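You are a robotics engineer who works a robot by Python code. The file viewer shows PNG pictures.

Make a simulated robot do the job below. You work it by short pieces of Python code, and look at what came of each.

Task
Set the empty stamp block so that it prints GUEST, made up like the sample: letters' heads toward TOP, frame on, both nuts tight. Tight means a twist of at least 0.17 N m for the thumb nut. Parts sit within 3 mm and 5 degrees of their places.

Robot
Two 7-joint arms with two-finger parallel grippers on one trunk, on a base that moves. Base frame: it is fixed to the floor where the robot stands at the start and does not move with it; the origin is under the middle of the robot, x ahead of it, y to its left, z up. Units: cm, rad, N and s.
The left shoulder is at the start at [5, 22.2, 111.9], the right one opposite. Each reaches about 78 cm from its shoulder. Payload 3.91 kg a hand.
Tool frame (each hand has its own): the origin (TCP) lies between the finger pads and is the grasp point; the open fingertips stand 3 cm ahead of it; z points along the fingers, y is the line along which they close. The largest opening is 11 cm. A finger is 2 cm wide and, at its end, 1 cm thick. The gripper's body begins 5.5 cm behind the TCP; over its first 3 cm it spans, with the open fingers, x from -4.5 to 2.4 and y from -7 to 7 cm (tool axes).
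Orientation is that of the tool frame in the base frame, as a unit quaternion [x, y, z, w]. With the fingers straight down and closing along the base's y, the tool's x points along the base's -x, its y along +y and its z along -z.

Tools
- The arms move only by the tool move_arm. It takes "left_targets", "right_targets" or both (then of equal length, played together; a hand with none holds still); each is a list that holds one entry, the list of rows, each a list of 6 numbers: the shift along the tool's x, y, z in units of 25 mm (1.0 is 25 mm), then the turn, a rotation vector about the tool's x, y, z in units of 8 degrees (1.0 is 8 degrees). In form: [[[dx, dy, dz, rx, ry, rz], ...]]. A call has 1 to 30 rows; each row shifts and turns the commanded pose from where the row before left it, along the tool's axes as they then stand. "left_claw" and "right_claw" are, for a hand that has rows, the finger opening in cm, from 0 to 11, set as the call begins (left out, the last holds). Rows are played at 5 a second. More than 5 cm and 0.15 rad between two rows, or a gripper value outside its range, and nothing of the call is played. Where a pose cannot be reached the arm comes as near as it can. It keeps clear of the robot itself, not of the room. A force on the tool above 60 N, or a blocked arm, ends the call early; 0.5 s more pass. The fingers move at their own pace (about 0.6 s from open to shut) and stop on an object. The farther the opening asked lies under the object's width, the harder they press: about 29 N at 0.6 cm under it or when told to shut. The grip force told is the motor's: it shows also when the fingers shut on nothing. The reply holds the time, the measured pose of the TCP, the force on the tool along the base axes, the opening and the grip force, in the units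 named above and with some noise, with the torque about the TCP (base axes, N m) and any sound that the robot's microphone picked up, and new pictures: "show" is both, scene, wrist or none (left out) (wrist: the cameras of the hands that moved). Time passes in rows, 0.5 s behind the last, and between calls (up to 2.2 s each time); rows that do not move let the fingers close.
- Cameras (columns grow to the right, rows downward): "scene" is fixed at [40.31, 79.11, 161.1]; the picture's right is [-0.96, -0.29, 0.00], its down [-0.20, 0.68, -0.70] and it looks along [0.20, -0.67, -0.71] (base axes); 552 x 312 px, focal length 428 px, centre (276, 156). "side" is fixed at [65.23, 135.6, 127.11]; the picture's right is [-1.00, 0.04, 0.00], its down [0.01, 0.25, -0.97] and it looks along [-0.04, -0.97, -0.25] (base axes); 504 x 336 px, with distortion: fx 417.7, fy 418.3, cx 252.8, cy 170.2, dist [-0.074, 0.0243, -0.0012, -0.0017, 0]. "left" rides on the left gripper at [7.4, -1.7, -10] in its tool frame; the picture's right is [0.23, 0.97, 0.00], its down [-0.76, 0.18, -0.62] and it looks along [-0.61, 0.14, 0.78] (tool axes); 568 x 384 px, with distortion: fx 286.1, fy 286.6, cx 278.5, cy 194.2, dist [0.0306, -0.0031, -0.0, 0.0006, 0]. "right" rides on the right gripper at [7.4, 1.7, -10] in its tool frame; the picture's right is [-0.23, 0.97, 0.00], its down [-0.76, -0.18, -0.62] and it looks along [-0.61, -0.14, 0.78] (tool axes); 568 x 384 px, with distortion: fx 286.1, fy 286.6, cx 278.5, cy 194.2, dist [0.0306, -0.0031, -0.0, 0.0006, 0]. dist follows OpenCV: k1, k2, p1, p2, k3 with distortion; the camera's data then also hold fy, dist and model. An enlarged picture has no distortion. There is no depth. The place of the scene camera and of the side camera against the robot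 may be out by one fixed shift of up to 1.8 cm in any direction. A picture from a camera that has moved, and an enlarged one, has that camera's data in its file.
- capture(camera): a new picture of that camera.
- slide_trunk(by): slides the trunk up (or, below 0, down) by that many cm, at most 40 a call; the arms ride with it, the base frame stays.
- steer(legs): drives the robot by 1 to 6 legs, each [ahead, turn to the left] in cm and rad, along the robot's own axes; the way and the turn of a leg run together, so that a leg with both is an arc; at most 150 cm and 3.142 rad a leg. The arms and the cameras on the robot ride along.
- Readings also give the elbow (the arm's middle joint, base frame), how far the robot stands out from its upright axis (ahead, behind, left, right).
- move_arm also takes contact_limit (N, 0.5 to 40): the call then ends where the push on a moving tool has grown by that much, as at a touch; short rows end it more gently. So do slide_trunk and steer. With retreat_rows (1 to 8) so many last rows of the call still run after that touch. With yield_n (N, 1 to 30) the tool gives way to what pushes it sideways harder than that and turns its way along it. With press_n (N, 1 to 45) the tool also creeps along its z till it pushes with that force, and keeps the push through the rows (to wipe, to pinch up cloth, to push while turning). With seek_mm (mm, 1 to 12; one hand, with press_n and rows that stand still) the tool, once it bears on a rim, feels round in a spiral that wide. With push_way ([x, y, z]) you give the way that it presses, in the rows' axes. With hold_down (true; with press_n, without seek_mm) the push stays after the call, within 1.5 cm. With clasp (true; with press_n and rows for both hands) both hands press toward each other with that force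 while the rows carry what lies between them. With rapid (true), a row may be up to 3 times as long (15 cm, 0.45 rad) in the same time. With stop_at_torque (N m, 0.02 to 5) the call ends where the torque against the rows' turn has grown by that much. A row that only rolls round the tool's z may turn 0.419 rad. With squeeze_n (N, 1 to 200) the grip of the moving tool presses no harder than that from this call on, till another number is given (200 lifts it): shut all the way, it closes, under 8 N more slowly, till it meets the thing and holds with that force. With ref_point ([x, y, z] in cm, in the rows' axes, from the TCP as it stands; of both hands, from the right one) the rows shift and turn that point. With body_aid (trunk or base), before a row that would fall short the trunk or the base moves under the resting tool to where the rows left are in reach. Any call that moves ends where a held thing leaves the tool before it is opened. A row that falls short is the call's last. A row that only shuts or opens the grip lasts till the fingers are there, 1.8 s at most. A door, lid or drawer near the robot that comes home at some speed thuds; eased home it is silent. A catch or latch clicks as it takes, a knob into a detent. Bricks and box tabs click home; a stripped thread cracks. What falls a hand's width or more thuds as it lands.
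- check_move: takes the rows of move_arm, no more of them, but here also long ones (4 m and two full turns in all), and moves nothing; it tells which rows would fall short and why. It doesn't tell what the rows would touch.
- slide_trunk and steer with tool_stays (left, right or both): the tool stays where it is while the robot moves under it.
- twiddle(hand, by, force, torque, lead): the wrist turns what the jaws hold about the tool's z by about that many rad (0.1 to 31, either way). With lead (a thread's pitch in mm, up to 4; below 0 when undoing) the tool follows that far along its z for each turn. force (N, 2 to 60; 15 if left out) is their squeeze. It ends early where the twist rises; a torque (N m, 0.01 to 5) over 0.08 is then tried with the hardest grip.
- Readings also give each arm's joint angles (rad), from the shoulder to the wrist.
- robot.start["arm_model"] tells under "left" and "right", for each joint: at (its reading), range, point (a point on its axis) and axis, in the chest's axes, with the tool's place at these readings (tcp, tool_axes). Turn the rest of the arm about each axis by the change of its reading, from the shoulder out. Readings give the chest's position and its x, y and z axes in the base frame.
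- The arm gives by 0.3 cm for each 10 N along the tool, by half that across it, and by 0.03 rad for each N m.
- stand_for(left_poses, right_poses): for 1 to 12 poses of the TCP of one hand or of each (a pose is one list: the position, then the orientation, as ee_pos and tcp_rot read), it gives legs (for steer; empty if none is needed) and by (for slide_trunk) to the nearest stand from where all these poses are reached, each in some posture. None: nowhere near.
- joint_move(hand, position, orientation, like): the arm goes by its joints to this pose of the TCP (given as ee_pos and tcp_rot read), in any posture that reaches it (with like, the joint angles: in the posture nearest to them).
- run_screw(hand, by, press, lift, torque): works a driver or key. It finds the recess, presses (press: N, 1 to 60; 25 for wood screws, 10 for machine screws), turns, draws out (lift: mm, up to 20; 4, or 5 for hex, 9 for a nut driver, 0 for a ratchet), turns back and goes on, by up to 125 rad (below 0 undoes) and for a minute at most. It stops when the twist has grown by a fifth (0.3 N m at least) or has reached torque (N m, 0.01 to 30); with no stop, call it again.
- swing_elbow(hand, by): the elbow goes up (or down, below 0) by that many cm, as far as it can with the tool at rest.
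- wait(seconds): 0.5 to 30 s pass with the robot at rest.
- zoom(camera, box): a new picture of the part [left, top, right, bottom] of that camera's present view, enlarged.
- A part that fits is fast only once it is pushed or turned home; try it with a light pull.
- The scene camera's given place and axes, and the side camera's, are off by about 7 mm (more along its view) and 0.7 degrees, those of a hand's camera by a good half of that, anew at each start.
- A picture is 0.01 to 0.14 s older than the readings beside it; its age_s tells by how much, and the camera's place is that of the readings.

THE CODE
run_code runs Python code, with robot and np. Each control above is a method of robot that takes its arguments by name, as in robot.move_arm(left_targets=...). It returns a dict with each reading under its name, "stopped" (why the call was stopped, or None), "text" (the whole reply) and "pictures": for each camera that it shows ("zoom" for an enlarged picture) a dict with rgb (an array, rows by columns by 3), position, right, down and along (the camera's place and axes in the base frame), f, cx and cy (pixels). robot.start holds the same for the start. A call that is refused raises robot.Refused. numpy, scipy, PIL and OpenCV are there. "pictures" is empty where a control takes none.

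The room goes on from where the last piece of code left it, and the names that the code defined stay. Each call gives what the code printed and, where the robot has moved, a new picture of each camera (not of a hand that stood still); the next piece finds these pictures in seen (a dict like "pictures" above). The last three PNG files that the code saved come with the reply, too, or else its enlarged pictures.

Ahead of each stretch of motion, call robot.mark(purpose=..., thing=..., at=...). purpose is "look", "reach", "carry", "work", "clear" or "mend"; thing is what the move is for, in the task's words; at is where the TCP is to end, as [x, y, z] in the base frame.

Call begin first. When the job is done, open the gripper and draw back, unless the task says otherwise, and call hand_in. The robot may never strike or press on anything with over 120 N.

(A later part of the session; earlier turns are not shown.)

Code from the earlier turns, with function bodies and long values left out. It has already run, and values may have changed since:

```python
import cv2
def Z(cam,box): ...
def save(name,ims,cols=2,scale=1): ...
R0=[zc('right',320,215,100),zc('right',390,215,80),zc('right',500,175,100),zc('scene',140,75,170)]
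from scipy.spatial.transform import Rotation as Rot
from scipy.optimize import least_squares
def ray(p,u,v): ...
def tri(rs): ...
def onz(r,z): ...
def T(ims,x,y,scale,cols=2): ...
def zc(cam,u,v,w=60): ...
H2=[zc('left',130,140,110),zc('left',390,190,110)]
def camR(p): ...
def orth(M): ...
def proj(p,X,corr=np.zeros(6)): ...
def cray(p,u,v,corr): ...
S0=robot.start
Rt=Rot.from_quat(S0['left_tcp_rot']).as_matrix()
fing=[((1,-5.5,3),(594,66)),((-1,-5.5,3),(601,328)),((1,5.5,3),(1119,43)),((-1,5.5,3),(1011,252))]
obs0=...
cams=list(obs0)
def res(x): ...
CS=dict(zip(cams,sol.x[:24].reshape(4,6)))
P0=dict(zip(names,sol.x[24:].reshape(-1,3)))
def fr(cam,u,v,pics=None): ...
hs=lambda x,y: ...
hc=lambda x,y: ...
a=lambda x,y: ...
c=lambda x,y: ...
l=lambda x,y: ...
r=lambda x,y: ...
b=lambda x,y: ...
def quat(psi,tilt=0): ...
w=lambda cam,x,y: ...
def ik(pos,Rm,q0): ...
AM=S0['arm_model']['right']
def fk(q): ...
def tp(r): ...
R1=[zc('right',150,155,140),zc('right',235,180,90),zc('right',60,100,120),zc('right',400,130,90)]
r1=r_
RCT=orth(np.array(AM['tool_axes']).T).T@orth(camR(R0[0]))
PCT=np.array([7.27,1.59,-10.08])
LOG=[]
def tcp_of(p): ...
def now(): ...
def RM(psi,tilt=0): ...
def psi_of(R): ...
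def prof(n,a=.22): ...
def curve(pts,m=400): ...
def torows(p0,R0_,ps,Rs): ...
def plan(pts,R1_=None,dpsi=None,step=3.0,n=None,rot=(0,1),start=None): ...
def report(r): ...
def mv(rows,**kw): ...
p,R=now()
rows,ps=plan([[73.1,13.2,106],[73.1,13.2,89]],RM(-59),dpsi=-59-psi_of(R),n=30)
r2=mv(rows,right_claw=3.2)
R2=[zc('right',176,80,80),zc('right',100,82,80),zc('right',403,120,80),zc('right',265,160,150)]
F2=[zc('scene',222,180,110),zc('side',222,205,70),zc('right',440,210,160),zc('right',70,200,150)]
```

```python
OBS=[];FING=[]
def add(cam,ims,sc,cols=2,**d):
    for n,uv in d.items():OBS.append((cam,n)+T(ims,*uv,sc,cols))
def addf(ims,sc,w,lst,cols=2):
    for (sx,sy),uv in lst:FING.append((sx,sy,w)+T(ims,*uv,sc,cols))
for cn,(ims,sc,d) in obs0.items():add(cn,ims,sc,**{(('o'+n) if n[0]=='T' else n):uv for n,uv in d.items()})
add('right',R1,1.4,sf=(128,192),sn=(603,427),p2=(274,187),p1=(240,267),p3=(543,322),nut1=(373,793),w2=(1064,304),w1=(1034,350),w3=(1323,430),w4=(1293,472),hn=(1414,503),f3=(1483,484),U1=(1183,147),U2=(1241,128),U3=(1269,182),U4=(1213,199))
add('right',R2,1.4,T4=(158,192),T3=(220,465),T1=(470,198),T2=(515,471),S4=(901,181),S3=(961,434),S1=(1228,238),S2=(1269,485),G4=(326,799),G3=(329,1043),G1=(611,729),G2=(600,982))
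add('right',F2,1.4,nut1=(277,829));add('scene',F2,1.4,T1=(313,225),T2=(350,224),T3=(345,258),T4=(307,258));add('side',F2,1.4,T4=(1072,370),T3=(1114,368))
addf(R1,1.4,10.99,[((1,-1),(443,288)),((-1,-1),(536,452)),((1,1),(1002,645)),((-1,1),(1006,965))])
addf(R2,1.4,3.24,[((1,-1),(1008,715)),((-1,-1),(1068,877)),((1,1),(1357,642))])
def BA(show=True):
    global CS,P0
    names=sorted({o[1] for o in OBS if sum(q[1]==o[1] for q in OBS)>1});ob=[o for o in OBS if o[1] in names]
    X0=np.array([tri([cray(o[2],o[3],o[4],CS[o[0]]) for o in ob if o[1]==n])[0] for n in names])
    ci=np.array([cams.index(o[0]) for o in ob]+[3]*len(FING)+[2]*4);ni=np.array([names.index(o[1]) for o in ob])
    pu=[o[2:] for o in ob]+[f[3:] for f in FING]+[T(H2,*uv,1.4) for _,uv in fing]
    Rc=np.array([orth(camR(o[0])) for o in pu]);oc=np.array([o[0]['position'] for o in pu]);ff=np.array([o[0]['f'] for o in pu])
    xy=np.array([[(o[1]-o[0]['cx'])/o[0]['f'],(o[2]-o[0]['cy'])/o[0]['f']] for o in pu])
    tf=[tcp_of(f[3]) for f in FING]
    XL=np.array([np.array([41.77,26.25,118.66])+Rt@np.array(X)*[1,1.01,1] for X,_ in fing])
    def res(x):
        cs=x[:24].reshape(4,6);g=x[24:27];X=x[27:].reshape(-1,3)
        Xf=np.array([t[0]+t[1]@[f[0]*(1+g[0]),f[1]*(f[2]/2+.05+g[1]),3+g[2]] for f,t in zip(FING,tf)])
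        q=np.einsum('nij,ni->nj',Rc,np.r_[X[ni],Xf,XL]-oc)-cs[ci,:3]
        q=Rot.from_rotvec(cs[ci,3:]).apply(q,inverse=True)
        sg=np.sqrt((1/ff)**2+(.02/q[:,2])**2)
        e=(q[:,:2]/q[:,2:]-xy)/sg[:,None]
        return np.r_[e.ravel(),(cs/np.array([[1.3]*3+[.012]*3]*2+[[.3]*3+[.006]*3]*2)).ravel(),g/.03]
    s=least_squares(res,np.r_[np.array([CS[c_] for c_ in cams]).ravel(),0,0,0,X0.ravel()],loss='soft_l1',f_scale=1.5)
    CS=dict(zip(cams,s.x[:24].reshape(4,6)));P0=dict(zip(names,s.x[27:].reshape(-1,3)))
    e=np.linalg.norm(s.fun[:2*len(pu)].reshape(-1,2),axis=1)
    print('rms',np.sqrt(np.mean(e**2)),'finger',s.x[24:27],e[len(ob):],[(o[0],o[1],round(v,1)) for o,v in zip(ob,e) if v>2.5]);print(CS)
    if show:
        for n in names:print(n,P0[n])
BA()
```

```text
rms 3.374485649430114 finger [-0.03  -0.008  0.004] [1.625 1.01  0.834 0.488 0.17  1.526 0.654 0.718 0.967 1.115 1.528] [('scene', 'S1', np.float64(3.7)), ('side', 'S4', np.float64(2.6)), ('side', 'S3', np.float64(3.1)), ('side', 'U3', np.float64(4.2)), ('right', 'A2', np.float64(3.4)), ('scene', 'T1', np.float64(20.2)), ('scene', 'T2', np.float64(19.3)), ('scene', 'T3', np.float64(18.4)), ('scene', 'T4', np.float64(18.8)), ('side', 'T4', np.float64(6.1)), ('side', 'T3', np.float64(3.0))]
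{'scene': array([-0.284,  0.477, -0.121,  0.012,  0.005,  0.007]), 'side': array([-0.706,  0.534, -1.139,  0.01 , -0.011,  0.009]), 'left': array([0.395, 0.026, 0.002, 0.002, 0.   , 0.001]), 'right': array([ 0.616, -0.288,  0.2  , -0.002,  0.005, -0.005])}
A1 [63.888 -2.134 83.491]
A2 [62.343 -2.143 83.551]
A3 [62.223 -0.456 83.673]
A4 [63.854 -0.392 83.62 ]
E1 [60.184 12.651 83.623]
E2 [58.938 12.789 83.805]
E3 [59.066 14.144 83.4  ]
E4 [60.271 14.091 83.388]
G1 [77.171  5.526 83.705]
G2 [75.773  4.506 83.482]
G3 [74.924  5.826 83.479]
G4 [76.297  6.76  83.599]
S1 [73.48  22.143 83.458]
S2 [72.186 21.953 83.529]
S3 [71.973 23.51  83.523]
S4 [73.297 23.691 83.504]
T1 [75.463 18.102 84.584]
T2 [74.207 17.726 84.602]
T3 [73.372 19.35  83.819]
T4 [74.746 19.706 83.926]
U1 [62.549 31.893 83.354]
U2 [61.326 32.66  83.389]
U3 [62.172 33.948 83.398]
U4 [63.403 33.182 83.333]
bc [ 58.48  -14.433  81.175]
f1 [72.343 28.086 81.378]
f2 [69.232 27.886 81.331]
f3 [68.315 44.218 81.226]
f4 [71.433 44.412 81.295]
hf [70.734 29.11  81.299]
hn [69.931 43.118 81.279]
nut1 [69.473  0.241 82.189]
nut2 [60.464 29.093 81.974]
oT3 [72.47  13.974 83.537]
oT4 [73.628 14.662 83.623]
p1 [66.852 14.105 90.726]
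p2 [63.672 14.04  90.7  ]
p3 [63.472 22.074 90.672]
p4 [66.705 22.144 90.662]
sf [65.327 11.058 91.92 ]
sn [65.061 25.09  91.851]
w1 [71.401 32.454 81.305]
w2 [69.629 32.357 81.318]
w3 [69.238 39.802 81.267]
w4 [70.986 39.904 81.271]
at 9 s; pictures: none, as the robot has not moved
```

```python
for o in OBS:
    if o[1][0] in 'TS':print(o[0],o[1],onz(cray(*o[2:],CS[o[0]]),83.5),o[2]['age_s'])
F3=[zc('scene',214,190,60),zc('side',219,220,50),zc('right',140,85,200),robot.capture(camera='right')['pictures']['right']]
save('a.png',F3,scale=1.4)
print([(f['f'],f['cx'],f['cy'],f['position']) for f in R2+F3])
```

```text
scene S1 [73.589 22.237 83.5  ] 0.085
scene S2 [72.263 21.978 83.5  ] 0.085
scene S3 [71.998 23.465 83.5  ] 0.085
scene S4 [73.332 23.729 83.5  ] 0.085
side S4 [73.416 23.702 83.5  ] 0.061
side S3 [72.032 23.785 83.5  ] 0.061
right T4 [74.612 19.844 83.5  ] 0.019
right T3 [73.256 19.449 83.5  ] 0.019
right T1 [75.079 18.333 83.5  ] 0.019
right T2 [73.72  17.933 83.5  ] 0.019
right S4 [73.266 23.693 83.5  ] 0.019
right S3 [71.94  23.528 83.5  ] 0.019
right S1 [73.485 22.12  83.5  ] 0.019
right S2 [72.157 21.961 83.5  ] 0.019
scene T1 [74.959 16.89  83.5  ] 0.105
scene T2 [73.745 16.493 83.5  ] 0.105
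scene T3 [73.327 18.004 83.5  ] 0.105
scene T4 [74.579 18.363 83.5  ] 0.105
side T4 [74.546 18.589 83.5  ] 0.081
side T3 [73.288 18.493 83.5  ] 0.081
[(2046.8, 1011.1, 1000.0, array([80.36, 15.72, 99.13])), (2043.8, 1540.0, 979.8, array([80.36, 15.72, 99.13])), (2037.7, -594.0, 714.5, array([80.36, 15.72, 99.13])), (1084.9, 335.0, 320.4, array([80.36, 15.72, 99.13])), (3925.8, 844.9, -156.0, array([ 40.31,  79.11, 161.1 ])), (4127.1, 586.6, -326.8, array([ 65.23, 135.6 , 127.11])), (819.2, 673.8, 499.5, array([80.36, 15.72, 99.13])), (286.1, 278.5, 194.2, array([80.36, 15.72, 99.13]))]
at 9 s; pictures: a.png
```

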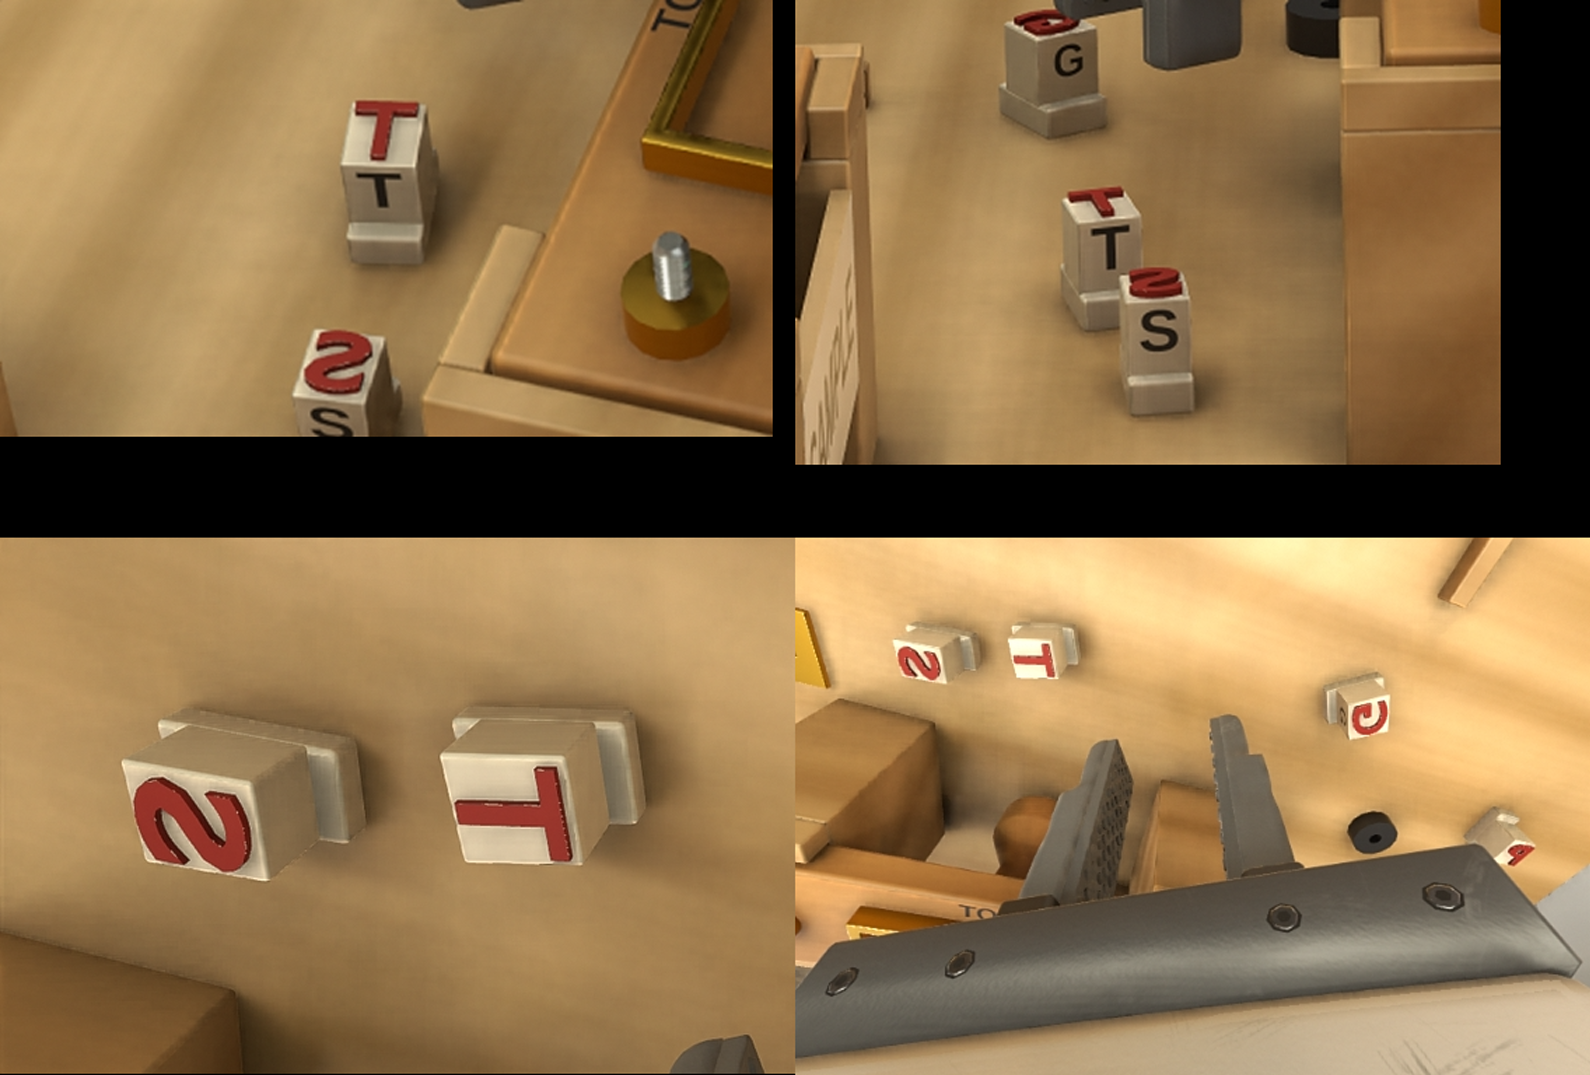

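```python
r3=robot.wait(seconds=0.5);report(r3)
F3=[zc('scene',214,190,60),zc('side',219,220,50),zc('right',140,85,200),robot.capture(camera='right')['pictures']['right']]
save('a.png',F3,scale=1.4)
```

```text
t 9.8 stopped None | tcp [73.369 13.325 89.064] psi -58.96 z [ 0.006 -0.002 -1.   ] | read [73.18, 13.38, 89.01] F [0.1, -0.3, 0.1] M [0.03, 0.04, 0.04] w 3.24 gf 0.0 q [1.911, 1.239, -2.121, 1.742, -1.504, 1.332, 0.78]
   left_mean force [-0.02, 0.05, 0.35]
   right_mean force [0.14, 0.18, 0.24]
at 10 s; pictures: scene, side, a.png
```

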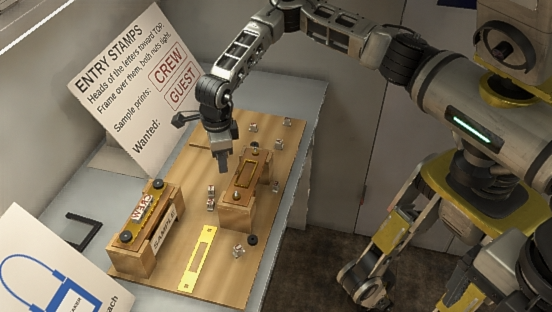

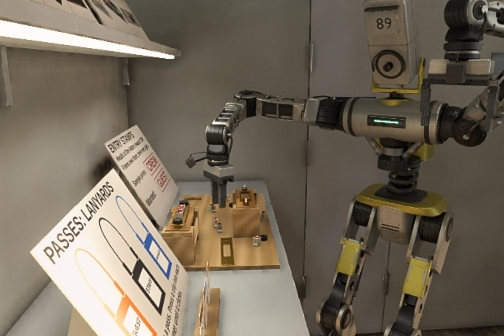

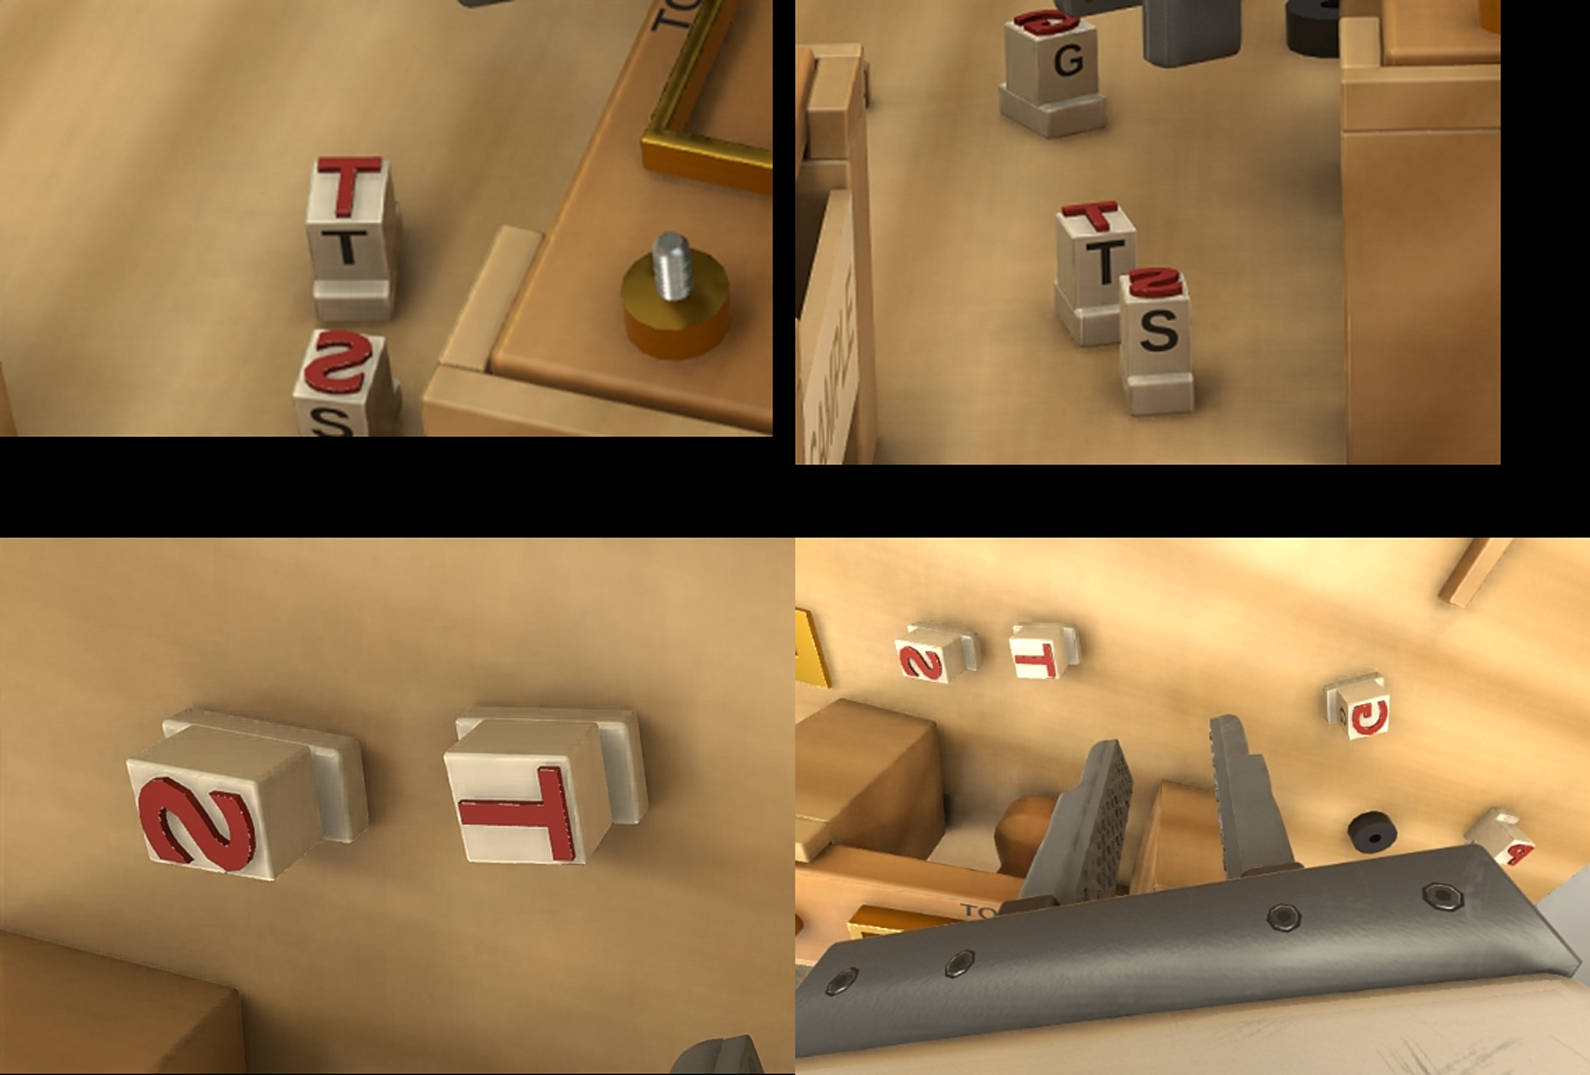

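```python
PCT=np.array([7.33,1.66,-10.1])
OBS=[o for o in OBS if not(o[1][0]=='T' and o[0]!='right')]
add('scene',F3,1.4,T1=(314,160),T2=(388,160),T3=(381,223),T4=(306,223),S1=(312,329),S2=(386,335),S3=(368,401),S4=(293,395))
BA(False)
def tpt(code,x,dims):
    # x: cx,cy,cz(bottom),psi,w ; code: level, side along head(+1), side along tool x(+1)
    lev,sh,sx=code;bd,fl,fh,H_=dims
    d,h={'t':(bd,H_),'m':(bd,fh),'f':(fl,fh),'b':(fl,0)}[lev]
    a_=np.radians(x[3]);hd=np.array([np.cos(a_),np.sin(a_),0]);xd=np.array([-np.sin(a_),np.cos(a_),0])
    return x[:3]+hd*sh*d/2+xd*sx*x[4]/2+[0,0,h]
TO={'T':{('t',-1,1):(158,192),('t',-1,-1):(220,465),('t',1,1):(470,198),('t',1,-1):(515,471),('f',-1,1):(188,108),('f',1,1):(618,114),('f',1,-1):(648,370),('b',-1,1):(234,70),('b',1,1):(643,85),('b',1,-1):(675,322),('m',-1,1):(262,106),('m',1,1):(545,115),('m',1,-1):(583,367)},
'S':{('t',-1,1):(901,181),('t',-1,-1):(961,434),('t',1,1):(1228,238),('t',1,-1):(1269,485),('f',-1,1):(990,85),('f',1,1):(1437,163),('f',1,-1):(1467,390),('b',-1,1):(1056,48),('b',1,1):(1484,128),('b',1,-1):(1513,345)},
'G':{('t',-1,1):(326,799),('t',-1,-1):(329,1043),('t',1,1):(611,729),('t',1,-1):(600,982),('f',-1,1):(176,702),('f',-1,-1):(186,936),('f',1,1):(569,604),('b',-1,1):(139,659),('b',-1,-1):(152,885),('b',1,1):(520,563)}}
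def res(x):
    out=[x[4]+x[3]-np.mean([P0[k+i][2] for k in 'TSG' for i in '1234'])];out[0]*=300
    for i,k in enumerate('TSG'):
        y=x[5+4*i:9+4*i]
        for code,uv in TO[k].items():
            p,u,v=T(R2,*uv,1.4);out+=list(proj(p,tpt(code,np.array([y[0],y[1],x[4],y[2],y[3]]),x[:4]),CS['right'])[0]-(u,v))
    return out
s=least_squares(res,[1.6,2.4,.6,2.4,81.1,74.2,18.9,-73,1.4,72.7,22.8,-82,1.35,76,5.6,-55,1.6]);print(s.x[:5],s.x[5:].reshape(3,4),np.std(s.fun))
TY=dict(zip('TSG',s.x[5:].reshape(3,4)))
for n in ('p1','p2','p3','p4','sf','sn','T1','T3','nut1','nut2'):print(n,P0[n])
```

```text
rms 0.984081580818397 finger [-0.026  0.005  0.001] [1.404 0.748 0.592 0.242 0.061 1.634 0.305 0.701 1.014 1.283 1.371] [('scene', 'G1', np.float64(2.7)), ('scene', 'S3', np.float64(2.7)), ('side', 'G4', np.float64(2.7)), ('side', 'U3', np.float64(4.2)), ('right', 'A2', np.float64(3.5))]
{'scene': array([-0.354,  0.354,  0.246,  0.011,  0.006,  0.005]), 'side': array([-0.63 ,  0.055, -0.572,  0.007, -0.011,  0.005]), 'left': array([ 0.403,  0.043,  0.01 ,  0.003, -0.001,  0.001]), 'right': array([ 0.543, -0.203,  0.21 , -0.   ,  0.006, -0.004])}
[ 1.575  2.354  0.743  2.393 81.118] [[ 74.107  18.926 -73.245   1.394]
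 [ 72.649  22.87  -82.186   1.313]
 [ 75.959   5.632 -56.63    1.622]] 1.3072235510553676
p1 [66.77  14.092 90.754]
p2 [63.601 14.027 90.735]
p3 [63.387 22.048 90.736]
p4 [66.607 22.116 90.716]
sf [65.264 11.041 91.936]
sn [64.969 25.057 91.917]
T1 [75.011 18.381 83.489]
T3 [73.206 19.492 83.52 ]
nut1 [69.397  0.241 82.188]
nut2 [60.356 29.042 82.097]
at 10 s; pictures: none, as the robot has not moved
```

```python
ZB=81.12
def gpose(k,out=.15):
    x,y,a_,w_=TY[k];off=1+out-w_/2;ar=np.radians(a_)
    return np.array([x+off*np.sin(ar),y-off*np.cos(ar),ZB+1.25+3]),RM(a_)
up=lambda p,h:np.array(p)+[0,0,h]
ST=[[0.]*6]
g,Rg=gpose('T')
robot.mark(purpose='reach',thing='letter T',at=g.tolist())
rows,ps=plan([up(g,3.8),up(g,1.5),g],Rg,n=8,rot=(0,.7))
r4=mv(rows+ST)
V=[zc('right',262,140,130),zc('side',219,218,50)]
save('a.png',V,scale=1.4)
```

```text
t 11.6 stopped None | tcp [73.717 18.894 85.418] psi -73.34 z [-0.002  0.    -1.   ] | read [73.62, 19.03, 85.37] F [-0.3, 0.3, 0.0] M [0.0, 0.03, -0.01] w 3.24 gf 0.0 q [1.768, 1.033, -2.098, 1.569, -1.459, 1.215, 1.054]
   right joints allow a turn about the tool's z of [1.92, -4.014]
at 12 s; pictures: scene, right, side, a.png
```

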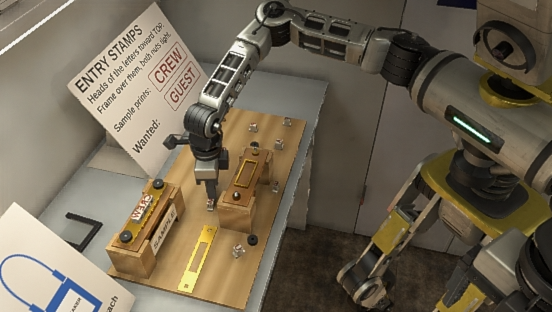

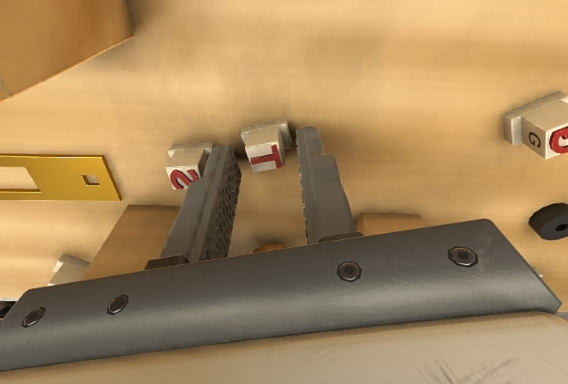

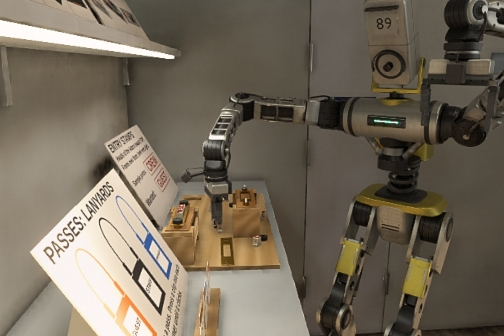

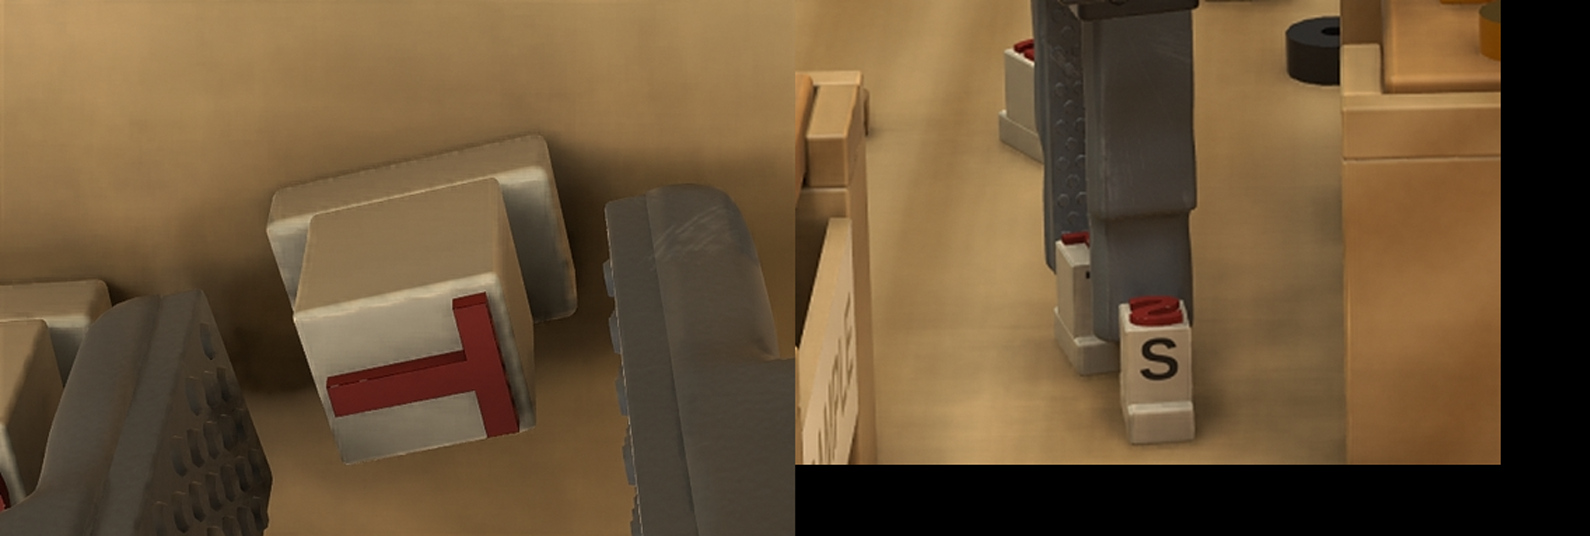

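```python
from scipy.ndimage import map_coordinates,gaussian_filter
DIM=[1.6,2.4,.78,2.4]
def type_edges(w_,which='hand'):
    # object axes: X head, Y toward hand camera, Z up; origin bottom middle
    P_=lambda c:tpt(c,np.array([0,0,0,0,w_]),DIM)
    E=[(('t',-1,1),('t',1,1)),(('t',-1,-1),('t',1,-1)),(('t',-1,1),('t',-1,-1)),(('t',1,1),('t',1,-1)),(('t',-1,1),('m',-1,1)),(('t',1,1),('m',1,1))]
    if which=='top':E=E[:4]
    if which=='hand':E+=[(('b',-1,1),('b',1,1)),(('b',-1,1),('f',-1,1)),(('b',1,1),('f',1,1)),(('f',1,1),('m',1,1)),(('f',-1,1),('m',-1,1))]
    return [(P_(a_),P_(b_)) for a_,b_ in E]
def draw(p,edges,t,R,col=(0,255,0),img=None,cam='right',sc=1):
    if img is None:img=cv2.resize(p['rgb'],None,fx=sc,fy=sc,interpolation=cv2.INTER_CUBIC).copy()
    for a_,b_ in edges:
        uv=(proj(p,np.array([t+R@a_,t+R@b_]),CS[cam])*sc-.5)*16
        cv2.line(img,tuple(int(v) for v in uv[0]),tuple(int(v) for v in uv[1]),col,1,cv2.LINE_AA,4)
    return img
def efit(pics,edges,t0,R0_,sig=(1,1,1,.1,.1,.1),rng_=(12,7,4,3),cam='right',mask=None,thr=1.5):
    if isinstance(pics,dict):pics=[pics]
    x=np.zeros(6);ims=[gaussian_filter(p['rgb'].astype(float),(1,1,0)) for p in pics]
    Xs=[];Ds=[]
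    for a_,b_ in edges:
        L=np.linalg.norm(b_-a_);n=max(1,int(L/.1))
        for s_ in (np.arange(n)+.5)/n*.8+.1:Xs.append(a_+(b_-a_)*s_);Ds.append((b_-a_)/L)
    Xs=np.array(Xs);Ds=np.array(Ds)
    W_=lambda x,X:t0+x[:3]+X@(Rot.from_rotvec(x[3:]).as_matrix()@R0_).T
    for rg in rng_:
        data=[]
        for p,im in zip(pics,ims):
            uv=proj(p,W_(x,Xs),CS[cam]);d=proj(p,W_(x,Xs+.01*Ds),CS[cam])-uv;nn=np.c_[-d[:,1],d[:,0]];nn/=np.linalg.norm(nn,axis=1)[:,None]
            ss=np.arange(-rg,rg+.01,.25);q=uv[:,None]+ss[None,:,None]*nn[:,None]-.5
            pr=np.stack([map_coordinates(im[...,c_],[q[...,1],q[...,0]],order=1,mode='nearest') for c_ in range(3)],-1)
            gr=gaussian_filter(np.linalg.norm(np.gradient(pr,.25,axis=1),axis=2),(0,2))
            k=(gr*np.exp(-.5*(ss/rg)**2)).argmax(1)
            ok=(uv[:,0]>rg)&(uv[:,1]>rg)&(uv[:,0]<im.shape[1]-rg)&(uv[:,1]<im.shape[0]-rg)&(gr[np.arange(len(k)),k]>thr)&(k>0)&(k<len(ss)-1)
            if mask is not None:ok&=mask(p,uv)
            data.append((p,Xs[ok],(uv+ss[k,None]*nn)[ok],nn[ok]))
        f=lambda x:np.concatenate([((proj(p,W_(x,X),CS[cam])-m)*n_).sum(1)/2 for p,X,m,n_ in data if len(X)]+[x/np.array(sig)])
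        s=least_squares(lambda x:np.r_[(lambda e:np.sign(e)*np.sqrt(.5*np.log1p(e*e/.5)))(f(x)[:-6]),x/np.array(sig)],x);x=s.x
    e=f(x)[:-6]*2
    return t0+x[:3],Rot.from_rotvec(x[3:]).as_matrix()@R0_,(len(e),round(float(np.median(np.abs(e))),2))
RZ=lambda a_:Rot.from_euler('z',a_,degrees=True).as_matrix()
eul=lambda R:Rot.from_matrix(R).as_euler('xyz',degrees=True)
Ed=type_edges(1.41)
t_,R_,q_=efit(V[0],Ed,np.array([*TY['T'][:2],ZB]),RZ(TY['T'][2]),sig=(1,1,1,.003,.003,.1))
p,R=now();print(t_,eul(R_),q_,'in tool',R.T@(t_-p))
save('a.png',[draw(V[0],Ed,t_,R_,sc=2)],cols=1)
```

```text
[74.043 18.975 80.996] [ -0.288  -0.092 -73.73 ] (134, 0.48) in tool [0.345 0.02  4.422]
at 12 s; pictures: a.png
```

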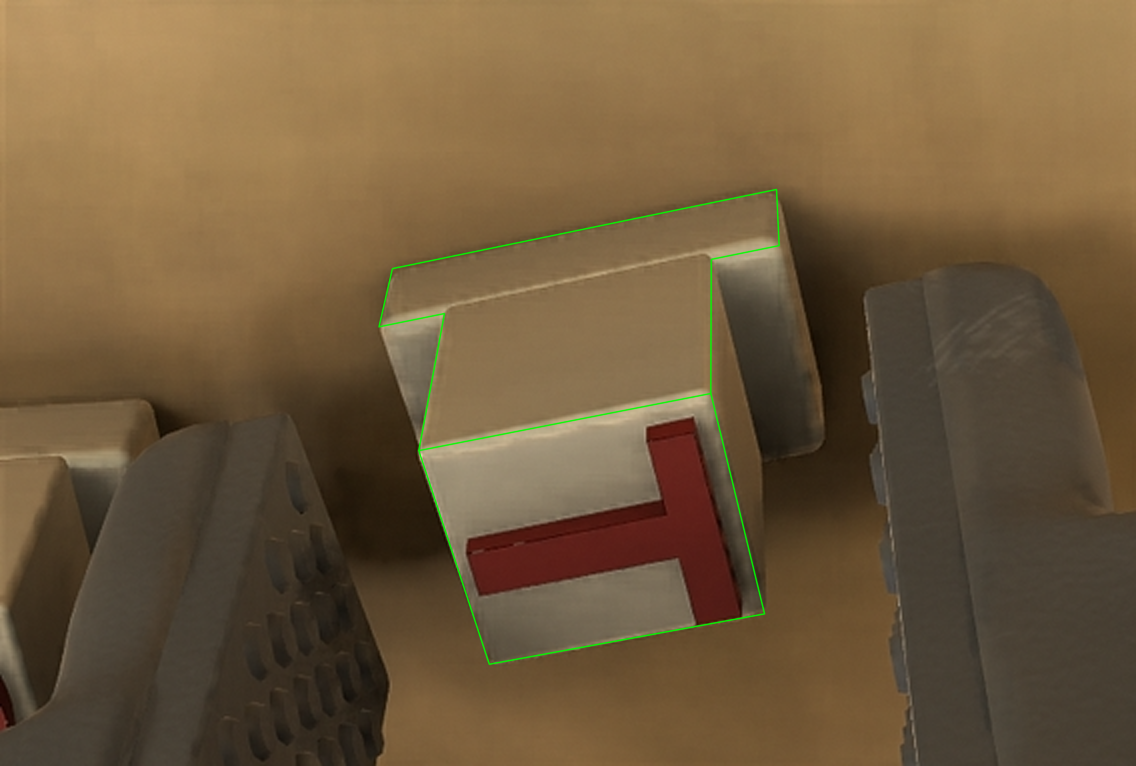

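```python
BK=np.mean([P0[n] for n in ('p1','p2','p3','p4')],0);BA_=1.2
def blk(u,v,h=0):return BK+RZ(BA_)@[u,v,h]
r5=mv(ST,right_claw=0,squeeze_n=15)
V=[zc('right',262,140,130)]
t_,R_,q_=efit(V[0],Ed,t_,R_,sig=(1,1,.05,.01,.01,.1))
p,R=now();print(t_,eul(R_),q_,'in tool',R.T@(t_-p))
inT=(R.T@(t_-p),R.T@R_)
save('a.png',[draw(V[0],Ed,t_,R_,sc=1.5)],cols=1)
if 1.2<r5['right_width']<1.75:
    hv=blk(0,2.7-.4,1.3+4.35)
    robot.mark(purpose='carry',thing='letter T',at=hv.tolist())
    rows,ps=plan([up(p,8),up(p,13.5),up(hv,2.4),hv],RM(BA_),rot=(.2,.95),n=16)
    print(ps)
    r6=mv(rows+ST)
    V6=[zc('right',262,140,130),zc('right',275,150,250),zc('side',243,195,45),zc('scene',243,175,70)]
    save('b.png',V6,scale=1.4)
```

```text
t 12.8 stopped None | tcp [73.704 18.885 85.433] psi -73.32 z [-0.002 -0.    -1.   ] | read [73.61, 19.02, 85.38] F [0.3, 0.4, -0.1] M [0.02, 0.03, 0.0] w 1.53 gf 14.0 q [1.768, 1.033, -2.098, 1.571, -1.461, 1.216, 1.054]
   left_mean force [0.15, 0.0, -0.1]
   right_mean force [0.28, 0.09, 0.24]
   right joints allow a turn about the tool's z of [1.92, -4.014]
[74.03  19.011 81.066] [ -1.004  -0.091 -73.579] (127, 0.49) in tool [ 0.356 -0.026  4.367]
[[73.704 18.885 85.685]
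 [73.704 18.885 86.44 ]
 [73.704 18.885 87.697]
 [73.704 18.885 89.458]
 [73.704 18.885 91.229]
 [73.704 18.885 93.   ]
 [73.704 18.885 94.77 ]
 [73.684 18.888 96.541]
 [72.871 19.028 98.052]
 [71.272 19.302 98.719]
 [69.535 19.6   98.861]
 [67.796 19.898 98.734]
 [66.146 20.181 98.216]
 [65.266 20.332 97.355]
 [65.055 20.368 96.637]
 [65.043 20.37  96.385]]
t 16.5 stopped None | tcp [64.975 20.28  96.267] psi 0.97 z [-0.002  0.001 -1.   ] | read [65.01, 20.32, 96.24] F [-0.2, -0.4, -0.2] M [-0.02, -0.01, -0.03] w 1.53 gf 14.1 q [1.967, 1.065, -1.955, 1.892, -1.4, 1.482, 0.051]
   right joints allow a turn about the tool's z of [2.967, -2.967]
at 17 s; pictures: scene, right, side, a.png, b.png
```

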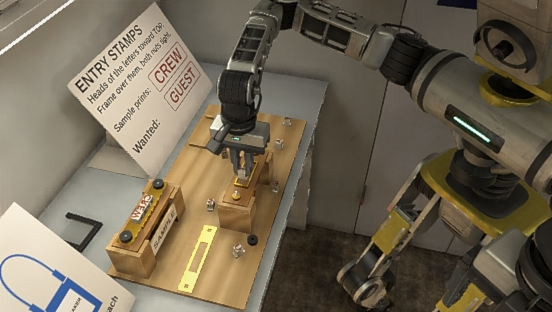

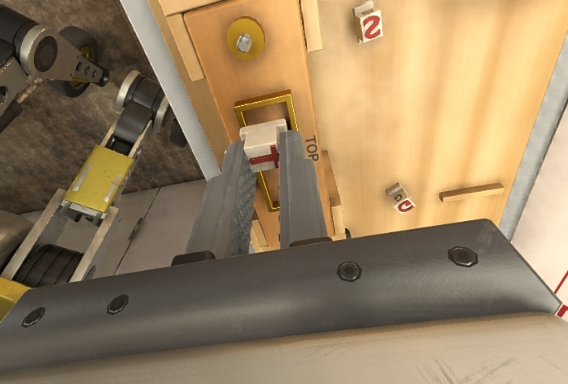

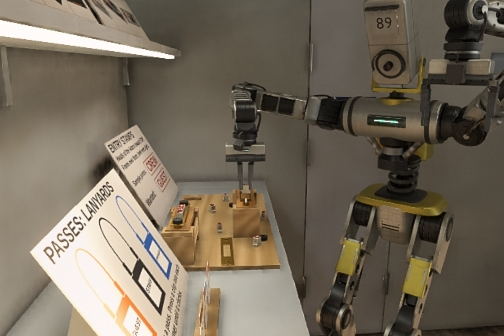

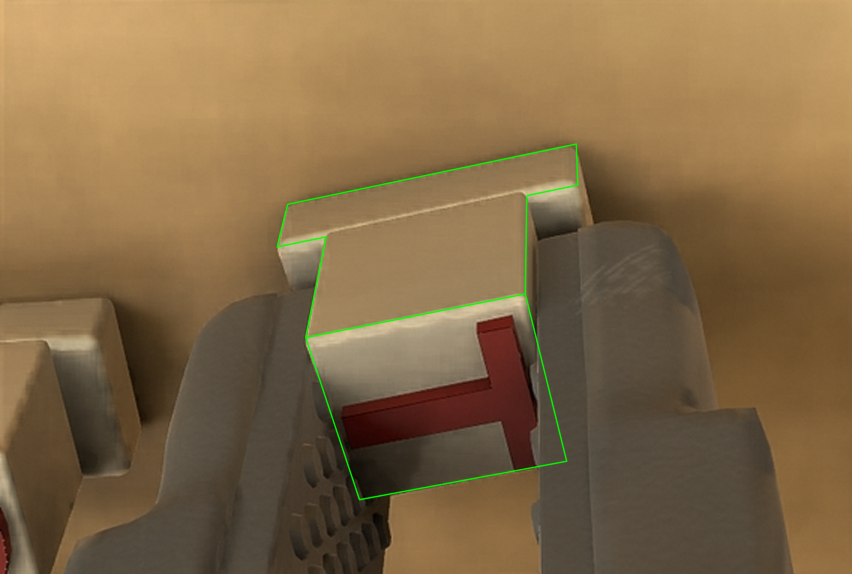

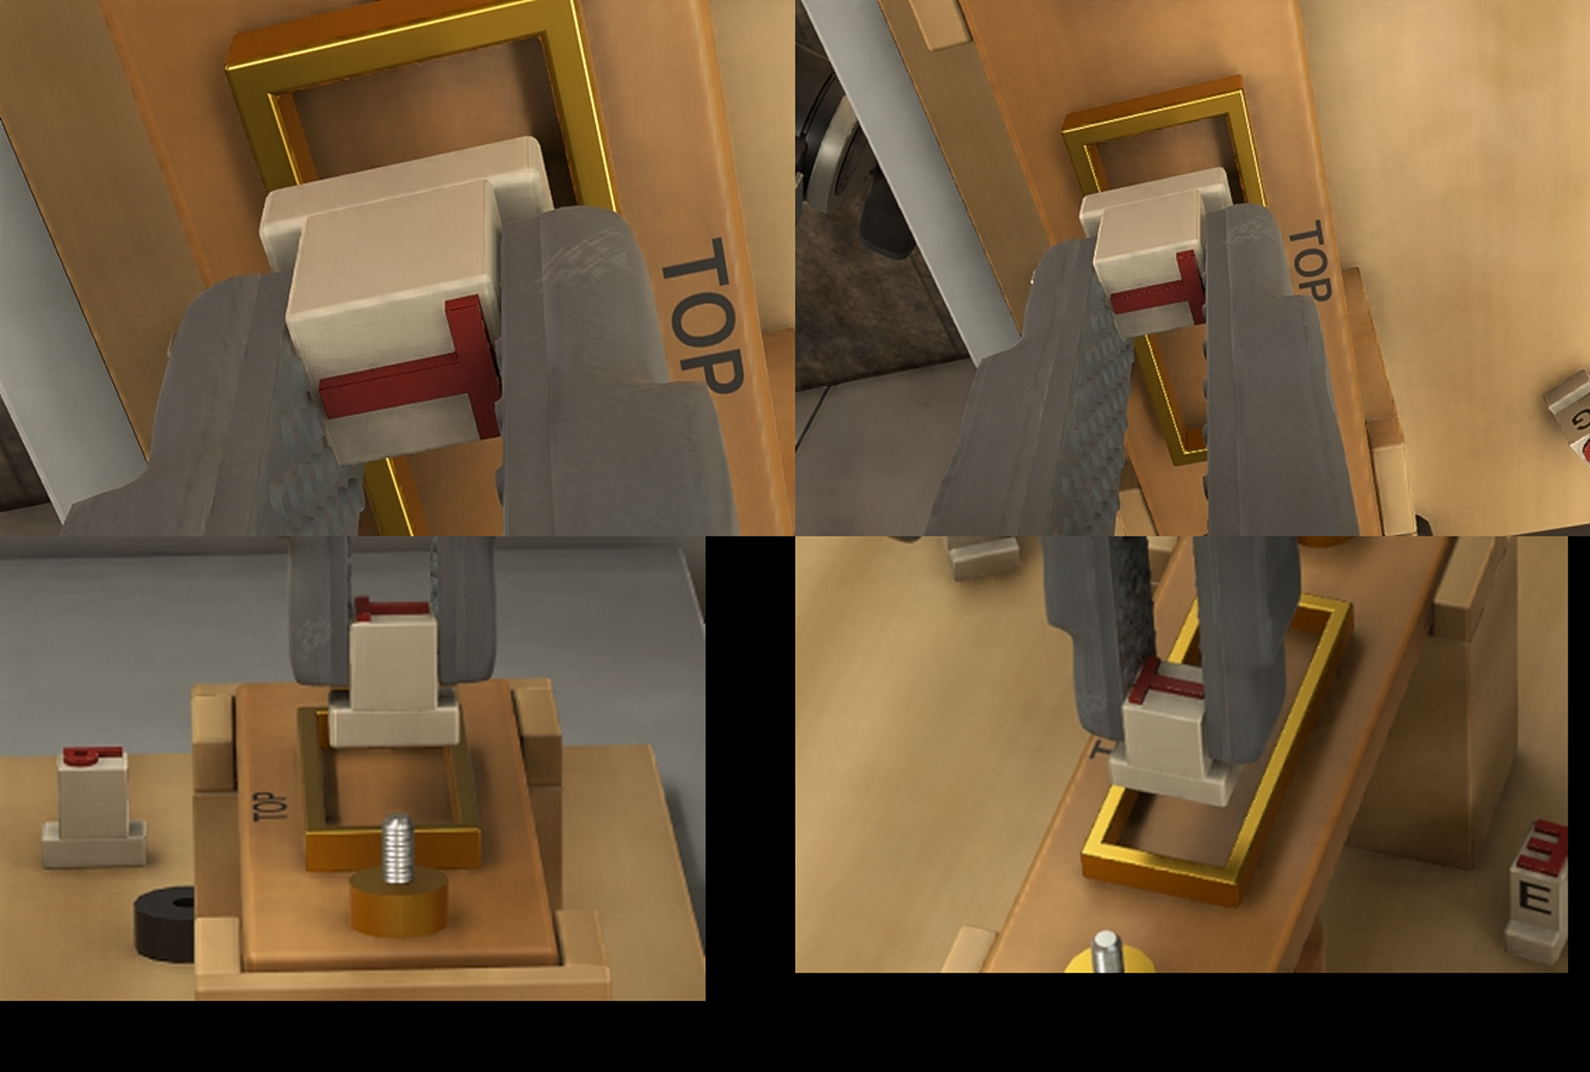

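```python
V7=[zc('right',245,42,90),zc('right',370,25,80),zc('right',402,200,70),zc('right',270,200,70)]
save('a.png',V7,scale=1.4)
add('right',V6,1.4,p3=(226,67),i3=(271,95),i4=(546,35),hb1=(538,135),hb2=(268,190),ht1=(491,275),ht2=(286,316))
add('right',V6,1.4,p4=(1242,89),p2=(1173,466),i2=(1184,455),pb3=(1064,114),pb4=(1241,74))
add('side',V6,1.4,p1=(297,708),p4=(305,831),p3=(481,828),pb4=(306,869),pb3=(481,866),sn=(398,817),hb1=(331,746),hb2=(460,744),ht1=(351,624),ht2=(436,622))
add('scene',V6,1.4,p4=(1082,851),p3=(1238,884),p2=(1353,602),i4=(1106,845),i3=(1228,870),i2=(1332,610),sn=(1105,939),pb4=(1084,874),pb3=(1238,907),hb1=(1111,785),hb2=(1225,807),ht1=(1124,701),ht2=(1201,716))
BA(False)
for n in 'p1 p2 p3 p4 i2 i3 i4 pb3 pb4 sf sn hb1 hb2 ht1 ht2'.split():print(n,P0[n])
```

```text
rms 0.9635395740311188 finger [-0.029 -0.002 -0.002] [1.487 0.826 0.531 0.375 0.094 1.538 0.464 0.751 0.961 1.279 1.402] [('scene', 'G1', np.float64(2.7)), ('scene', 'S3', np.float64(2.7)), ('side', 'G4', np.float64(2.9)), ('side', 'U3', np.float64(4.2)), ('right', 'A2', np.float64(3.7))]
{'scene': array([-0.531,  0.582,  0.353,  0.013,  0.008,  0.004]), 'side': array([-0.671,  0.156, -0.463,  0.007, -0.011,  0.005]), 'left': array([ 0.399,  0.052,  0.016,  0.003, -0.   ,  0.001]), 'right': array([ 0.542, -0.194,  0.236,  0.   ,  0.006, -0.004])}
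p1 [66.788 14.088 90.69 ]
p2 [63.574 14.043 90.718]
p3 [63.395 22.043 90.68 ]
p4 [66.607 22.122 90.694]
i2 [63.888 14.433 90.807]
i3 [63.712 21.657 90.56 ]
i4 [66.284 21.657 90.481]
pb3 [63.391 22.074 89.977]
pb4 [66.618 22.118 89.979]
sf [65.259 11.05  91.902]
sn [64.962 25.075 91.882]
hb1 [66.14  21.458 92.123]
hb2 [63.777 21.435 92.13 ]
ht1 [65.744 21.457 94.482]
ht2 [64.176 21.442 94.495]
at 17 s; pictures: a.png
```

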